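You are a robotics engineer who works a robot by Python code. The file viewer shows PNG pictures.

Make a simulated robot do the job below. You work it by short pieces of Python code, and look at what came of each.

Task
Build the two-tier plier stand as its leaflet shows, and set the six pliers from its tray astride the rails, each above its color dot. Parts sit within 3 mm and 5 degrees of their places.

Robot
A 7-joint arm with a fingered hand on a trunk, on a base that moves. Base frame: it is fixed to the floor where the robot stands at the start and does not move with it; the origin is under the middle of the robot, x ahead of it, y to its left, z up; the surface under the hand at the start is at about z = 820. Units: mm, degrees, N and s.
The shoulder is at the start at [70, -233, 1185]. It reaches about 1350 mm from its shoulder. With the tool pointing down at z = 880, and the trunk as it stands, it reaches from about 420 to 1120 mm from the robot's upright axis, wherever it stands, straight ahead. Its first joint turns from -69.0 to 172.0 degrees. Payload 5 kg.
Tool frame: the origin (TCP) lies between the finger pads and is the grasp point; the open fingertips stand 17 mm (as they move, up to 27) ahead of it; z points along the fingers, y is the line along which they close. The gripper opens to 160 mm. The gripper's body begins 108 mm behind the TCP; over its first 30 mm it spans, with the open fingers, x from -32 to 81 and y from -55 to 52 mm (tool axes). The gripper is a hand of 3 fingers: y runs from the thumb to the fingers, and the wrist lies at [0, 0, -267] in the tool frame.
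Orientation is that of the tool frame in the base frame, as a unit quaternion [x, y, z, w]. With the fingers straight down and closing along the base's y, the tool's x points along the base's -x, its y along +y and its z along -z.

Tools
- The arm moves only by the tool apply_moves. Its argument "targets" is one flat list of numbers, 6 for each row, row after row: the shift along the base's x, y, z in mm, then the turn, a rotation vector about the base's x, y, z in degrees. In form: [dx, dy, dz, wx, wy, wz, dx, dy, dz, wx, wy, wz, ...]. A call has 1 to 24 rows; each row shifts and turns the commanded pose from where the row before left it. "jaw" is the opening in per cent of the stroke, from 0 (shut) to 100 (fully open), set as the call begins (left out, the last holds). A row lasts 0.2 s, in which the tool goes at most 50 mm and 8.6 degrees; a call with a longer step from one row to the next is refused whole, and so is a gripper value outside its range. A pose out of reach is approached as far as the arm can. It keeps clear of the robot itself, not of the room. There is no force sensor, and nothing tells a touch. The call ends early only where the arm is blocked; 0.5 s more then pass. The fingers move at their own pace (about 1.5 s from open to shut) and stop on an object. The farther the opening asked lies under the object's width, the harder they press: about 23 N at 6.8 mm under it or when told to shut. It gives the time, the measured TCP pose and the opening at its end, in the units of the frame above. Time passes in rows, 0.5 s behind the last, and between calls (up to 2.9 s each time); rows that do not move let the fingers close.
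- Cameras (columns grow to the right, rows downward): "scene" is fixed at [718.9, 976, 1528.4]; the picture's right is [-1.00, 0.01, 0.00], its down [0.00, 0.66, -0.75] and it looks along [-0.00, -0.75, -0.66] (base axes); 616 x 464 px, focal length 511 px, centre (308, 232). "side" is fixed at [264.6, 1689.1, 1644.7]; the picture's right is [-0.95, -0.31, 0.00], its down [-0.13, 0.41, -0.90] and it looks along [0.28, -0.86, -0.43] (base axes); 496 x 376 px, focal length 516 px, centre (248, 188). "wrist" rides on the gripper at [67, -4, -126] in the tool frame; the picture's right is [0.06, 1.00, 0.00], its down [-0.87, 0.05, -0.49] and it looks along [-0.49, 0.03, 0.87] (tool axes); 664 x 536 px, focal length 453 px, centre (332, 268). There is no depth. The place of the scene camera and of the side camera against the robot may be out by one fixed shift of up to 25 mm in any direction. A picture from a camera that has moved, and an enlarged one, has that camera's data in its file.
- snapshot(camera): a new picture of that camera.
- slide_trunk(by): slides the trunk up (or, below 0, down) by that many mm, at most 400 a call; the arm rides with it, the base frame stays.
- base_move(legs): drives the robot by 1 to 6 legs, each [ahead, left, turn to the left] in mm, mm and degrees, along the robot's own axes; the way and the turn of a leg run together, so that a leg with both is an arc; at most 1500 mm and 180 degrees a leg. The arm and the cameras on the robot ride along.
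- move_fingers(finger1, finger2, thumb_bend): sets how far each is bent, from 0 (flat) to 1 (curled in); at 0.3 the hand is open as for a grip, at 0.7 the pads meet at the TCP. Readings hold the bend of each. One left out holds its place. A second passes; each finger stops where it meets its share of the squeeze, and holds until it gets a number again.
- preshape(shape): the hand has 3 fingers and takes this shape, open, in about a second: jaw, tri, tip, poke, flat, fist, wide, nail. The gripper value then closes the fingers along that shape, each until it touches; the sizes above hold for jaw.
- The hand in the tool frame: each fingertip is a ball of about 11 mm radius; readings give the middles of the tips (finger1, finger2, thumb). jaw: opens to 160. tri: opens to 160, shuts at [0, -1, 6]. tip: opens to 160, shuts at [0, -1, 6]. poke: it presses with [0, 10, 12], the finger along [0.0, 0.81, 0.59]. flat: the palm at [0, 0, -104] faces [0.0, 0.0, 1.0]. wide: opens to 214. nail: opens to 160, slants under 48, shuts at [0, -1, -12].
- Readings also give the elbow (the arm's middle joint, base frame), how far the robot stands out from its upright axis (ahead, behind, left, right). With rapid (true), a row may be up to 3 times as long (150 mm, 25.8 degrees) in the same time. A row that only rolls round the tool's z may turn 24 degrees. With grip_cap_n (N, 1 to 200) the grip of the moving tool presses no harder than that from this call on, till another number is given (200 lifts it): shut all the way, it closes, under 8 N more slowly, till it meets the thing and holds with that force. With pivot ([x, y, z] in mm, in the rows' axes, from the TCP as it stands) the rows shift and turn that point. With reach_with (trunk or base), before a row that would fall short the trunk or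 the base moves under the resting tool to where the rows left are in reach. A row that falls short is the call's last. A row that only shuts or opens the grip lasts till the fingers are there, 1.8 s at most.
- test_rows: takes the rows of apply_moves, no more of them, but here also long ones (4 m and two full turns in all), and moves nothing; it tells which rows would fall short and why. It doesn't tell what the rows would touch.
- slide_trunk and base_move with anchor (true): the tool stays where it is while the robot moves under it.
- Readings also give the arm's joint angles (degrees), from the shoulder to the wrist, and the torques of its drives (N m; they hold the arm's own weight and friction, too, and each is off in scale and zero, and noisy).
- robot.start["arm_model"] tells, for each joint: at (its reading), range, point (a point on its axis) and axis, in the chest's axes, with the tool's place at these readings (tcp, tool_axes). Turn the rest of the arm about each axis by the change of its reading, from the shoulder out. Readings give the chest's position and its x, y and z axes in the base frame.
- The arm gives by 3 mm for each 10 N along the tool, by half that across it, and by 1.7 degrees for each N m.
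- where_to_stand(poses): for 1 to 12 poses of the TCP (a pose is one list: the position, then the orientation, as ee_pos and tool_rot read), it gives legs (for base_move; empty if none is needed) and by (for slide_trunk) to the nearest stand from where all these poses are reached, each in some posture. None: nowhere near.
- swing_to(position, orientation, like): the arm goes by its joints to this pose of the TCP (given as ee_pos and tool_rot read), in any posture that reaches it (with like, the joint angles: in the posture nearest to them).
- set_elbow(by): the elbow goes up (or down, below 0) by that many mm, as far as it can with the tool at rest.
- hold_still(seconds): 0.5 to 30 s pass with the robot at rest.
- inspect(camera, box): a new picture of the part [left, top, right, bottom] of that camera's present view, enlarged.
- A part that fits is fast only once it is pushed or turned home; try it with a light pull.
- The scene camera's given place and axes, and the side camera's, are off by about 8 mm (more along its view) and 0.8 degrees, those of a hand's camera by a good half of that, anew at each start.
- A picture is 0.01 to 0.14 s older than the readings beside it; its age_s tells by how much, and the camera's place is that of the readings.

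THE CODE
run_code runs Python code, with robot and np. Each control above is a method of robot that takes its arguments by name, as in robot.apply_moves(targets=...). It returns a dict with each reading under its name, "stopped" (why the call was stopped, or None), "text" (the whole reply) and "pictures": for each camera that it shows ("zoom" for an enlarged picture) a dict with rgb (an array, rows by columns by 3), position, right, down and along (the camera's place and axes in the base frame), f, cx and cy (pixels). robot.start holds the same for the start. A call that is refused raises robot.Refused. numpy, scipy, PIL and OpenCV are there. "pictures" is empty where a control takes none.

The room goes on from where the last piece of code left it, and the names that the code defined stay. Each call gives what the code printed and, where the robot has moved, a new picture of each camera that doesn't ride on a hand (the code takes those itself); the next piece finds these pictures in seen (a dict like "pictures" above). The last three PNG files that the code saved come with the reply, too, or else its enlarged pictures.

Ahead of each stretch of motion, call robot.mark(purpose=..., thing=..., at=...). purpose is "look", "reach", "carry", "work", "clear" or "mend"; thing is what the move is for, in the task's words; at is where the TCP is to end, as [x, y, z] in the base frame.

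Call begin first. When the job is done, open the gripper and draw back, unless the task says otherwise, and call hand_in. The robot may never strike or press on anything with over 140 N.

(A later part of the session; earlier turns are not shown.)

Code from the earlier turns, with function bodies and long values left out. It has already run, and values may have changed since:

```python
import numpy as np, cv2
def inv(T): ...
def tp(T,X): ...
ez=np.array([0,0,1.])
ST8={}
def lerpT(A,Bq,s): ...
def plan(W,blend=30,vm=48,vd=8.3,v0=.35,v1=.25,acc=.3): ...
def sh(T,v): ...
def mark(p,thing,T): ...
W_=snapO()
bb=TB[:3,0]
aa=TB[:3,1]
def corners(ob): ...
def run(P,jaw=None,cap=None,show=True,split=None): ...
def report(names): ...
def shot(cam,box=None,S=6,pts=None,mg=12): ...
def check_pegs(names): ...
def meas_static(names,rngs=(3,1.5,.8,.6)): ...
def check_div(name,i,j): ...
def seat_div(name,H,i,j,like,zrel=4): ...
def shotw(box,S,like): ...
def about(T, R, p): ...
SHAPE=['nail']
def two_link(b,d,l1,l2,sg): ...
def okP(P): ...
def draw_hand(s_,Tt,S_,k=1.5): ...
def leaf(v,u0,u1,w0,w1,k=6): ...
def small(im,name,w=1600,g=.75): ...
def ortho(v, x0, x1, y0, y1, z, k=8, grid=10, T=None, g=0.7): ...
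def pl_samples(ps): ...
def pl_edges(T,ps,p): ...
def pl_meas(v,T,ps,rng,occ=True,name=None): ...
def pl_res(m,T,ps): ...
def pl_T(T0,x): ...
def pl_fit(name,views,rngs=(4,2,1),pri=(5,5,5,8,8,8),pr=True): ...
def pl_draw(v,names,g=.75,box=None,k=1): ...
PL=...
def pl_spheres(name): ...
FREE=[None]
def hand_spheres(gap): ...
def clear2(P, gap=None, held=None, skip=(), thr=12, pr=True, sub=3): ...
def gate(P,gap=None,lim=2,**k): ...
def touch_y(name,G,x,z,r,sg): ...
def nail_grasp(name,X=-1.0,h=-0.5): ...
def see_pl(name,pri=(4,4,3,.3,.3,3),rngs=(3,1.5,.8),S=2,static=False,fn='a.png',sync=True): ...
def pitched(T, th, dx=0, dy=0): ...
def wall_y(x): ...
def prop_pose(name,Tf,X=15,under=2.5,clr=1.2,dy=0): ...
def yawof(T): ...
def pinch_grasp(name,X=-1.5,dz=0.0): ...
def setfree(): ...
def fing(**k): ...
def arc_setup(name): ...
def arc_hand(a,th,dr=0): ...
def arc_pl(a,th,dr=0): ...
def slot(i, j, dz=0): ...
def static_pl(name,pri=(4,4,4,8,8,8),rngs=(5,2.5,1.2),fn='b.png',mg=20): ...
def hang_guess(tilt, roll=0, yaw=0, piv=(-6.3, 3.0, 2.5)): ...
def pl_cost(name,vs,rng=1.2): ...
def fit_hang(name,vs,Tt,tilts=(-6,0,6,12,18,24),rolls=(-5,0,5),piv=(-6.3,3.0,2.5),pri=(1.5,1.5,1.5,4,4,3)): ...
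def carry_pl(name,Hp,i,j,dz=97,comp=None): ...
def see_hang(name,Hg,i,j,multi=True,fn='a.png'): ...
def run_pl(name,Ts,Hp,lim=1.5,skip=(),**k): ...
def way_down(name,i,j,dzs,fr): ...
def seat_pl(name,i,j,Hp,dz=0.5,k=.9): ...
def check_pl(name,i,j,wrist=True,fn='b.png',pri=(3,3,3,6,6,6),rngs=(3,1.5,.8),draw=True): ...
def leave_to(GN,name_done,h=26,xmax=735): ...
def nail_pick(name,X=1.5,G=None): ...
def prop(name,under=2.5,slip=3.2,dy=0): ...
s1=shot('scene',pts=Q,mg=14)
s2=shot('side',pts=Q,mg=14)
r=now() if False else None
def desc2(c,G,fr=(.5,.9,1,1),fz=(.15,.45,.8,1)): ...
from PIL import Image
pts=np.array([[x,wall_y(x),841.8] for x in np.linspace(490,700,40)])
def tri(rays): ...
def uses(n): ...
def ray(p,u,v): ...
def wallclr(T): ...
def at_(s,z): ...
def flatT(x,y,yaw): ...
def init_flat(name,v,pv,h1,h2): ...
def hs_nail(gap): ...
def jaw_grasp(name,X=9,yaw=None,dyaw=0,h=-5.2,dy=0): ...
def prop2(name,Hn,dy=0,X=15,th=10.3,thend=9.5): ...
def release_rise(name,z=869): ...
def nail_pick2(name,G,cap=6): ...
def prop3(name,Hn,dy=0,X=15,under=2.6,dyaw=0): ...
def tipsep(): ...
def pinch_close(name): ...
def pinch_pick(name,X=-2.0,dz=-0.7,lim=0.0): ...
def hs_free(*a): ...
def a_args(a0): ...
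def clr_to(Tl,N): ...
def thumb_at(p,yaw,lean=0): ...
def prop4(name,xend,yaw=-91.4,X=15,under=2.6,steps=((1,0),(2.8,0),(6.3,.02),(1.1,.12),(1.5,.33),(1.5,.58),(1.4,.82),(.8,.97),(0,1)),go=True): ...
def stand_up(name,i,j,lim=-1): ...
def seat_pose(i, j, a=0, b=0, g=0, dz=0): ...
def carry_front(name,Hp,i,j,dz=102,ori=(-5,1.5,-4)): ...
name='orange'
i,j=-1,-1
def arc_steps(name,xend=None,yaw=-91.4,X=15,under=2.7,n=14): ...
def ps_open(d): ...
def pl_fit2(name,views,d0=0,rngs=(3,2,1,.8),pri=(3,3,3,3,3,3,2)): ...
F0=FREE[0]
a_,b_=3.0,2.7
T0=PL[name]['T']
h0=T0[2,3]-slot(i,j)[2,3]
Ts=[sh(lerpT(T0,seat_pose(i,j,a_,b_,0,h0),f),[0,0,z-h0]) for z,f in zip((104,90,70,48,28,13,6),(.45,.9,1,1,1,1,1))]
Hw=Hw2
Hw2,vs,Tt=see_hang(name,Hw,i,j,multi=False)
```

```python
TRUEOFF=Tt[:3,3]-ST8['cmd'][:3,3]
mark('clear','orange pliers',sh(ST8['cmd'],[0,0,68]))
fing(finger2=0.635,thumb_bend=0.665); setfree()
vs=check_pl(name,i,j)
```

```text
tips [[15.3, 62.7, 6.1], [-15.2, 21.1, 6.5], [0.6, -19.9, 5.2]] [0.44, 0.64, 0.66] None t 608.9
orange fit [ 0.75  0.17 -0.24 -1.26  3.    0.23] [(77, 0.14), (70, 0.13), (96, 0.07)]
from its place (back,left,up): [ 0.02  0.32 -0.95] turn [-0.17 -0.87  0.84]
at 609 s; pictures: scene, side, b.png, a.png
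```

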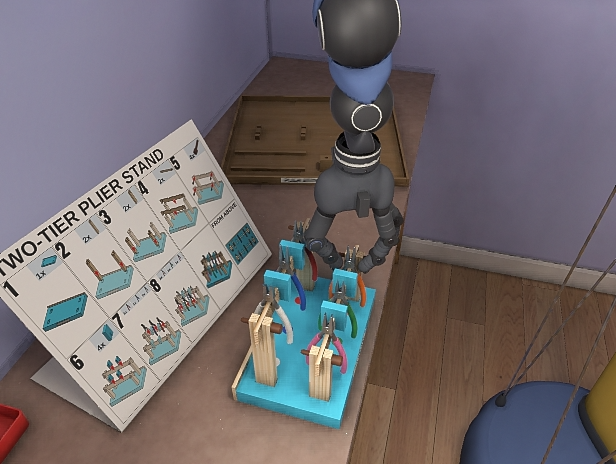

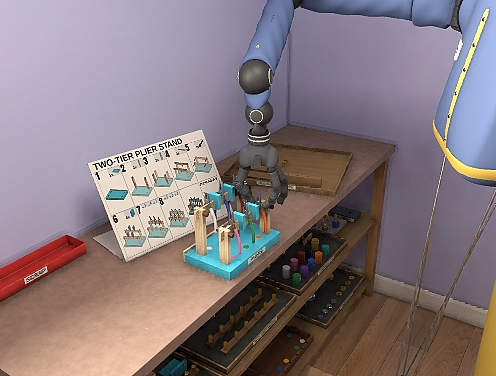

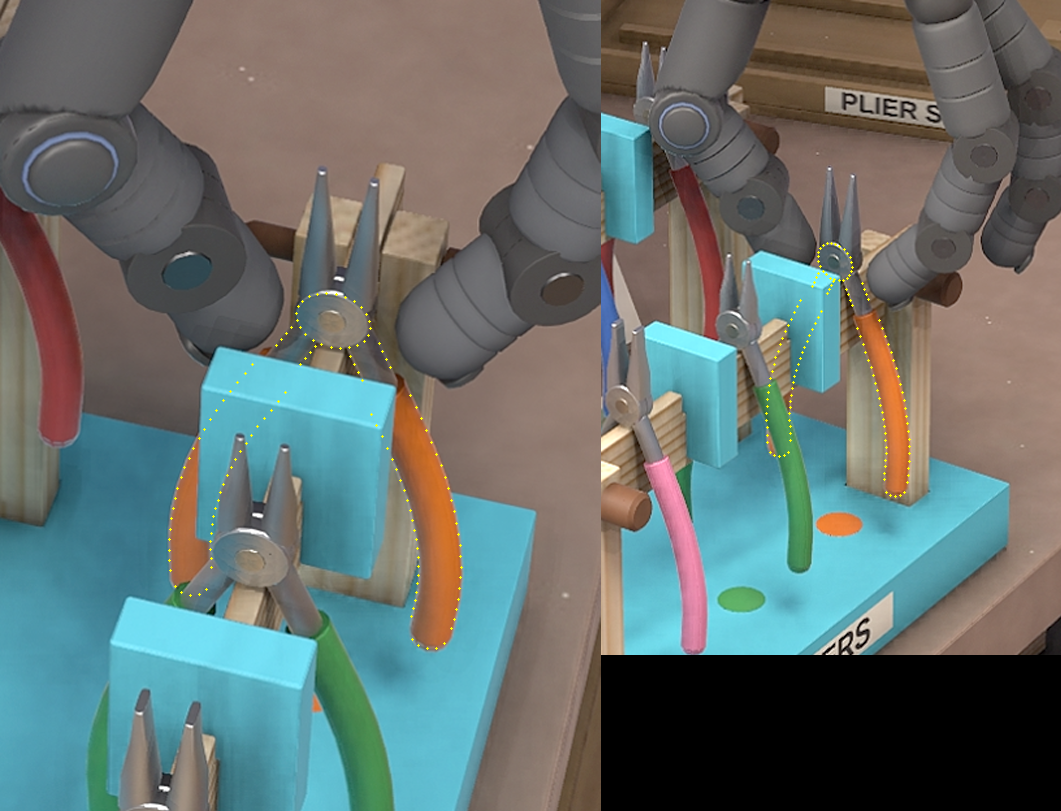

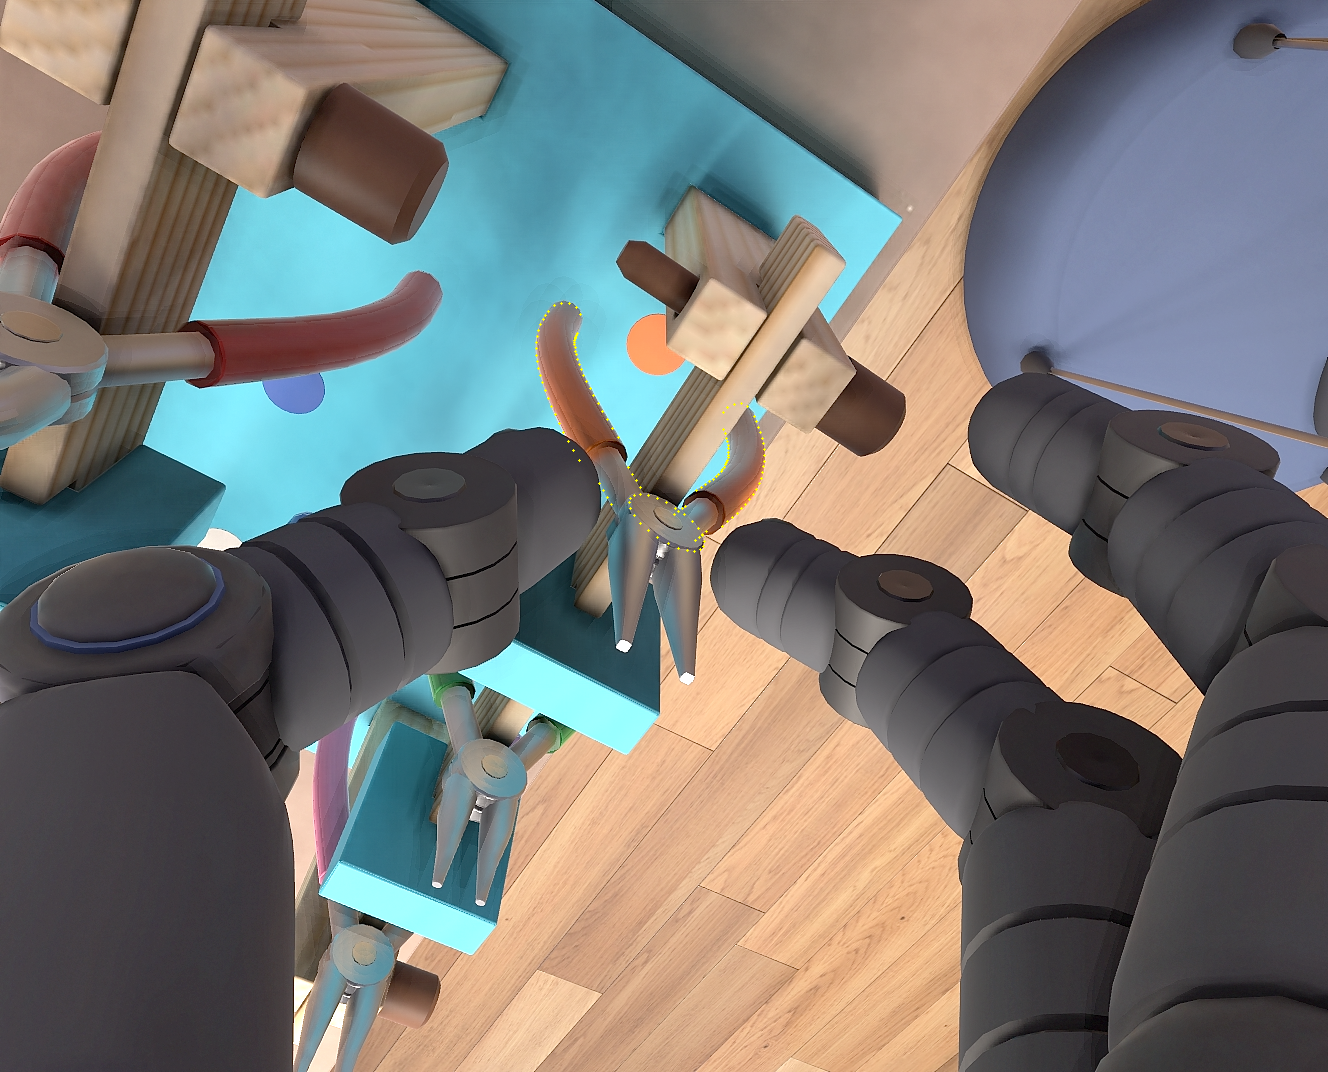

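```python
c=ST8['cmd']; P0=[c]+[sh(c,-bb*1.0*f+ez*z) for f,z in((.6,4),(1,13),(1,30),(1,55),(1,85))]
gate([sh(p,TRUEOFF) for p in P0],lim=2.0)
c1=P0[-1]; G=c1.copy(); G[:3,3]=[632,310,1175]
P=plan([c1,sh(c1,[-6,-14,55]),G],blend=40,v0=.5,v1=.15,acc=.2,vm=42)
print([p[:3,3].round().tolist() for p in P])
SHAPE[0]='nail'; 
for k,g in ((0,50),(1,80),(2,120),(3,160)): clear2(P[k:],g,thr=45)
SHAPE[0]='free'; okP(P0+P[1:])
```

```text
clear 5 {'orange': (2.4, 0.0, [-15, 21, 7]), 'd1': (5.5, 0.0, [0, -54, -52]), 'd2': (9.6, 0.3, [0, -24, -3]), 'R2': (8.3, 0.0, [-15, 21, 7]), 'pDp': (10.9, 0.0, [15, 63, 7])}
every row is in reach
[[661.0, 416.0, 1054.0], [659.0, 412.0, 1071.0], [656.0, 405.0, 1094.0], [651.0, 386.0, 1119.0], [644.0, 360.0, 1139.0], [639.0, 339.0, 1154.0], [635.0, 324.0, 1165.0], [633.0, 314.0, 1172.0], [632.0, 310.0, 1175.0]]
clear 8 {'red': (38.2, 0.0, [10, -64, -11])}
clear 7 {}
clear 6 {}
clear 5 {}
every row is in reach
at 609 s; pictures: scene, side
```

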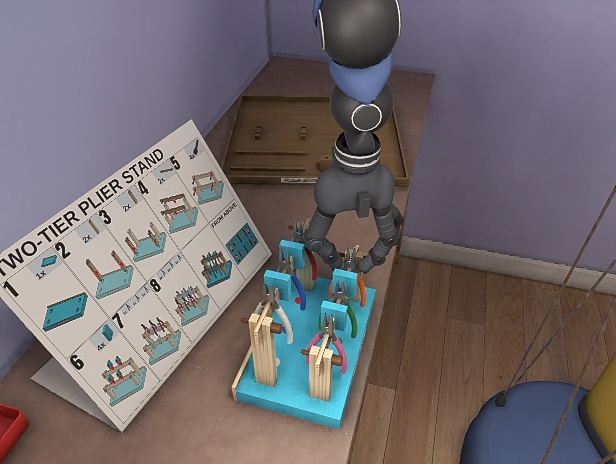

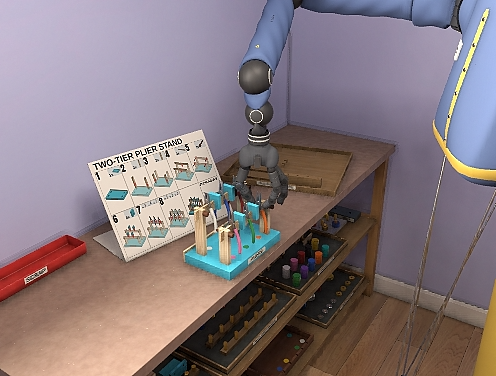

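```python
c=ST8['cmd']; P0=[c]+[sh(c,-bb*1.0*f+ez*z) for f,z in((.6,4),(1,13),(1,31),(1,62),(1,100))]
c1=P0[-1]; P=plan([c1,sh(c1,[-6,-14,50]),G],blend=40,v0=.5,v1=.15,acc=.2,vm=42); okP(P0+P[1:])
mark('clear','orange pliers',G)
run(P0,cap=20); run(P,jaw=100); SHAPE[0]='nail'
v=shot('wrist',S=2); Image.fromarray(pl_draw(v,[])).save('a.png')
```

```text
every row is in reach
t 610.7 ee [660.8, 416.1, 1069.4] gap 69.1 q [101, 28, -114, 118, -71, 0, -4] elbow [666, 27, 1586] stop None
  rows 5 off [ 0.27 -0.05  0.4 ] [-0.06  0.05 -0.02] tq [47.63, -3.39, 16.02, -0.63, 0.2, 0.46, -0.3]
t 612.5 ee [632.0, 308.9, 1175.3] gap 159.5 q [115, 39, -116, 129, -72, 8, -5] elbow [595, -88, 1671] stop None
  rows 7 off [ 0.  -1.1  0.3] [-0.08  0.21 -0.09] tq [42.35, -9.39, 13.47, -3.1, -0.11, 0.58, -0.09]
at 613 s; pictures: scene, side, a.png
```

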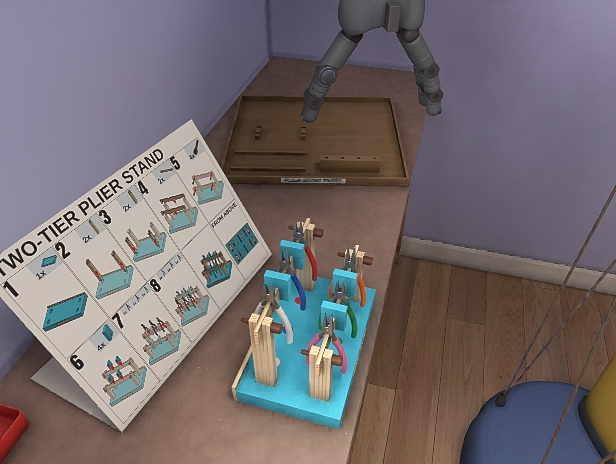

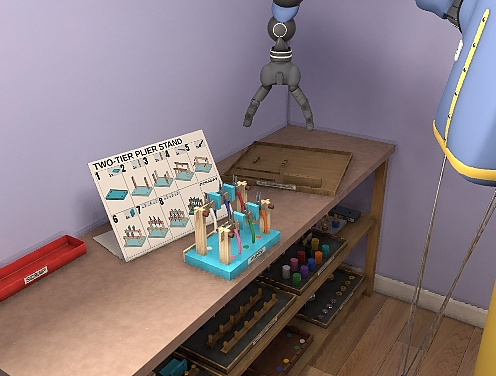

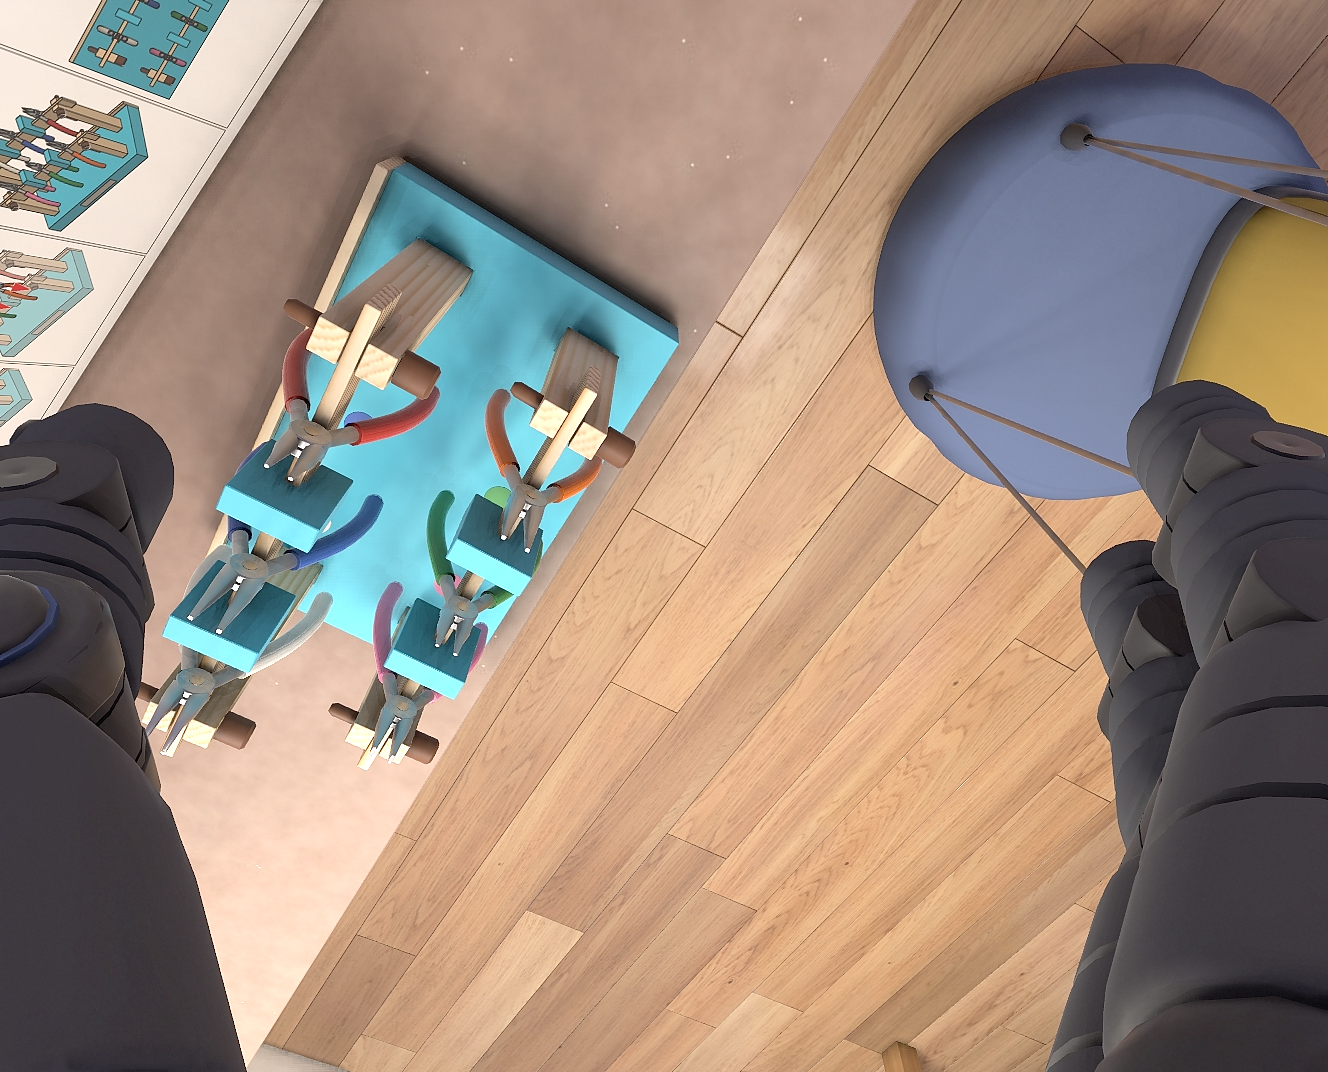

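```python
import copy
Wsave=copy.deepcopy({k:o['T'] for k,o in W_.items()})
nm=['A','C','B','Dp','R1','R2']
_=meas_static(nm); report(nm)
print('base moved',(W_['base']['T'][:3,3]-Wsave['base'][:3,3]).round(2))
_=check_pegs(['A','C','B','Dp'])
for k,(ii,jj) in dict(d1=(1,-1),d2=(-1,-1),d3=(1,1),d4=(-1,1)).items():
    print(k,end=' '); _=check_div(k,ii,jj)
for k,(ii,jj) in dict(white=(1,1),blue=(1,0),red=(1,-1),pink=(-1,1),green=(-1,0),orange=(-1,-1)).items():
    _=check_pl(k,ii,jj,draw=False)
pts=np.concatenate([corners(W_[k]) for k in nm+['base']]+[tp(PL[k]['T'],[[40,0,0]]) for k in PL])
s1=shot('scene',pts=pts,mg=15); s2=shot('side',pts=pts,mg=15)
print(s1['rgb'].shape,s2['rgb'].shape)
Image.fromarray(s1['rgb']).save('a.png'); Image.fromarray(s2['rgb']).save('b.png')
r=robot.inspect(camera='scene',box=[60,160,270,420]); Image.fromarray(r['pictures']['zoom']['rgb']).save('c.png')
```

```text
[[-0.01  0.   -0.   -0.    0.   -0.    0.03  0.04  0.02  0.01  0.01  0.02]]
[('sc', 'base', 320, 0.06), ('si', 'base', 321, 0.07)]
A from its place (back,left,up): [-0.2  -0.05  0.07] turn [-0.02 -0.05  0.25]
C from its place (back,left,up): [ 0.33 -0.45 -0.09] turn [-0.99 -0.17  0.33]
B from its place (back,left,up): [-0.19 -0.08 -0.13] turn [0.12 0.03 0.02]
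Dp from its place (back,left,up): [-0.26  0.01  0.05] turn [ 0.08 -0.07 -0.07]
R1 from its place (back,left,up): [-0.22  0.05  0.39] turn [-0.   -0.19  0.09]
R2 from its place (back,left,up): [ 0.14 -0.59  0.29] turn [-0.04 -0.23  0.08]
base moved [-0.01  0.   -0.  ]
Traceback (most recent call last):
  File "code297", line 6, in <module>
    _=check_pegs(['A','C','B','Dp'])
  File "code90", line 19, in check_pegs
    print(k,'shoulder',Bq.T@(ob['T'][:3,3]-G[:3,3]),'tip',Bq.T@(tp(ob['T'],[0,0,43])-G[:3,3]))
                       ~~~~^^~~~~~~~~~~~~~~~~~~~~~~
ValueError: matmul: Input operand 1 has a mismatch in its core dimension 0, with gufunc signature (n?,k),(k,m?)->(n?,m?) (size 3 is different from 4)
at 613 s; pictures: 5409_zoom.png, 5413_zoom.png, 5417_zoom.png
```

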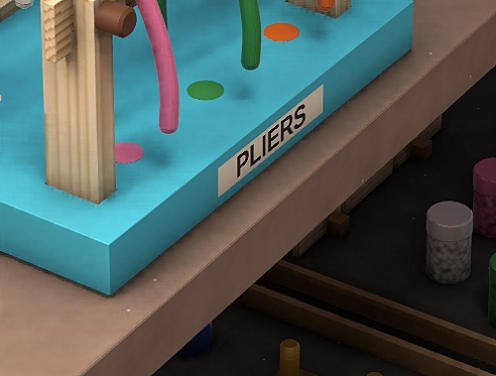

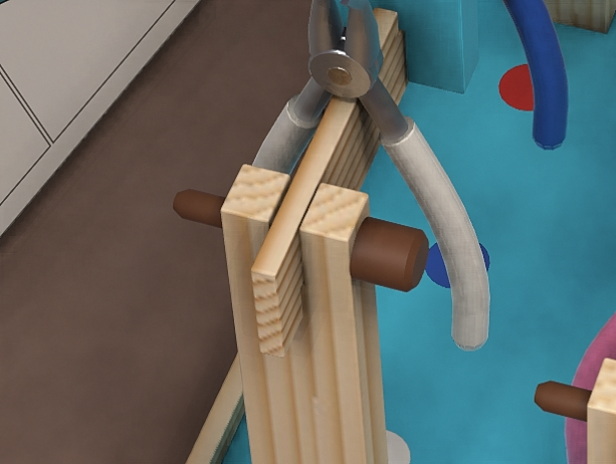

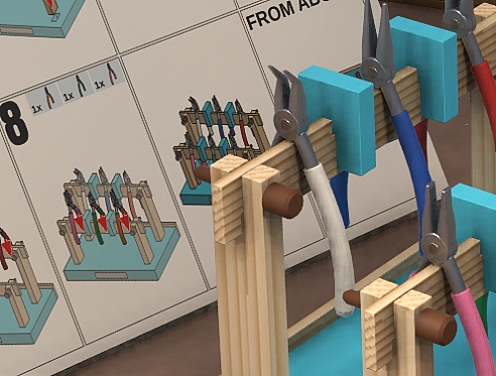

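```python
Bq=np.array([bb,aa,ez]).T; print(Bq.round(3),W_['base']['T'][:3,:3].round(3))
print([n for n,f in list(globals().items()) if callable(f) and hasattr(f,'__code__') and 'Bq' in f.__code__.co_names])
_=check_pegs(['A','C','B','Dp'])
for k,(ii,jj) in dict(d1=(1,-1),d2=(-1,-1),d3=(1,1),d4=(-1,1)).items():
    print(k,end=' '); _=check_div(k,ii,jj)
for k,(ii,jj) in dict(white=(1,1),blue=(1,0),red=(1,-1),pink=(-1,1),green=(-1,0),orange=(-1,-1)).items():
    _=check_pl(k,ii,jj,draw=False)
pts=np.concatenate([corners(W_[k]) for k in nm+['base']]+[tp(PL[k]['T'],[[40,0,0]]) for k in PL])
s1=shot('scene',pts=pts,mg=15); s2=shot('side',pts=pts,mg=15)
print(s1['rgb'].shape,s2['rgb'].shape)
Image.fromarray(s1['rgb']).save('a.png'); Image.fromarray(s2['rgb']).save('b.png')
r=robot.inspect(camera='side',box=[150,180,240,250]); Image.fromarray(r['pictures']['zoom']['rgb']).save('c.png')
```

```text
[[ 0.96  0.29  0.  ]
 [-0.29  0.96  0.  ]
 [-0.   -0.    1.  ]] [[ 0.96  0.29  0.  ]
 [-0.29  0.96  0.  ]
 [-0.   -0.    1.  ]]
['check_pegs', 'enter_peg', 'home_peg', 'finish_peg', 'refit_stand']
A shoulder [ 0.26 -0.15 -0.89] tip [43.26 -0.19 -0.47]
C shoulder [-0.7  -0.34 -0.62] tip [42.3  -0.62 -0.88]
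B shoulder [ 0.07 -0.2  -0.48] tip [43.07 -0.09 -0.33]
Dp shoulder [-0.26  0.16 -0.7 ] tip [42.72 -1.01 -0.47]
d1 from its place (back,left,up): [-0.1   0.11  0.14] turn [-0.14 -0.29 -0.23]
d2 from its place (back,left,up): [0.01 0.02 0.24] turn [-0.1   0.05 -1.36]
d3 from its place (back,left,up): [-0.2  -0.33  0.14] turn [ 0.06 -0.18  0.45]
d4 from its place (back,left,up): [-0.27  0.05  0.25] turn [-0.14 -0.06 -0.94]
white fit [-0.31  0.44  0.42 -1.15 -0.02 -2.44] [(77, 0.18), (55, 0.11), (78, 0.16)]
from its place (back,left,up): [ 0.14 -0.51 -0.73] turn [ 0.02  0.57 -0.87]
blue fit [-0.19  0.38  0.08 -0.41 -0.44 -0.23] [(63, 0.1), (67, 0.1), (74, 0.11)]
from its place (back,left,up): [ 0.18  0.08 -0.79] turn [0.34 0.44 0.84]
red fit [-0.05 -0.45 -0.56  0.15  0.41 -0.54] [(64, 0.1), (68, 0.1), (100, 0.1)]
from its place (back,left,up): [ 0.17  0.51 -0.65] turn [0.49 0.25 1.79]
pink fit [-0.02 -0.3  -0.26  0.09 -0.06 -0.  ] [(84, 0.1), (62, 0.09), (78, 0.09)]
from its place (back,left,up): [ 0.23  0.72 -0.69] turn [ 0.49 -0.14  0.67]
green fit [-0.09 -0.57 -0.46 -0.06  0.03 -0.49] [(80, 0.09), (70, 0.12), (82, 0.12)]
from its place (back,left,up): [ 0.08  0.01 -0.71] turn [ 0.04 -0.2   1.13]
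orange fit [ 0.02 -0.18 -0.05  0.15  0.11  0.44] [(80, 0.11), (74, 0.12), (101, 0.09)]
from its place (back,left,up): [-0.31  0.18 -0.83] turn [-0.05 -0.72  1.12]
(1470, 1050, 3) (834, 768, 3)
at 613 s; pictures: a.png, b.png, c.png
```

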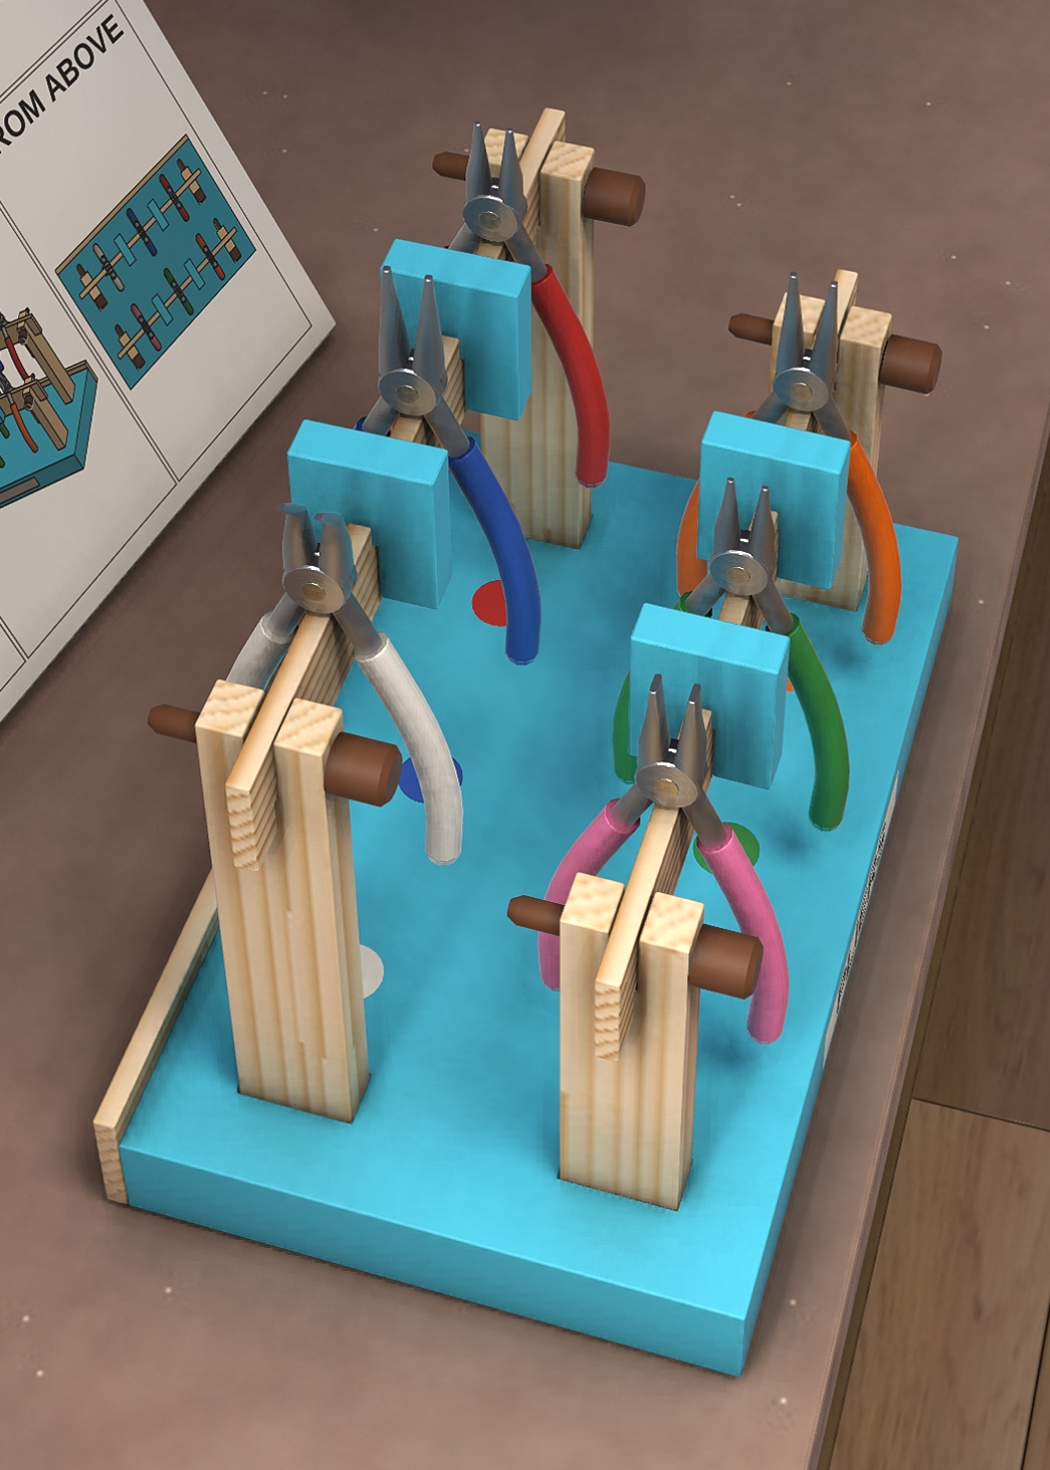

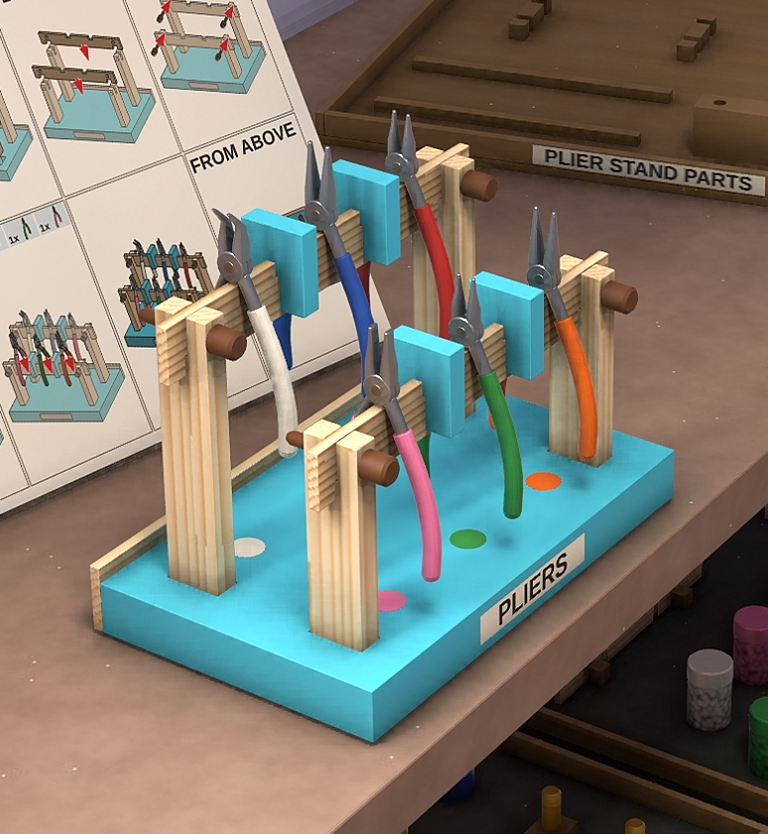

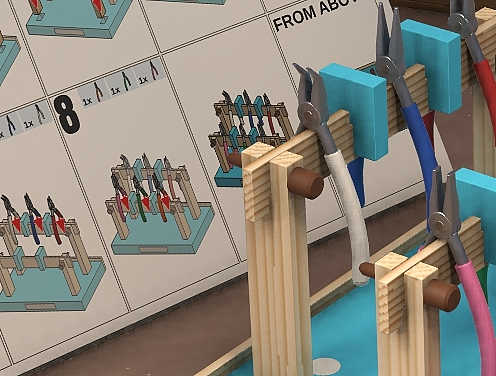

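Request:
hand_in()

```text
Handed in.
```

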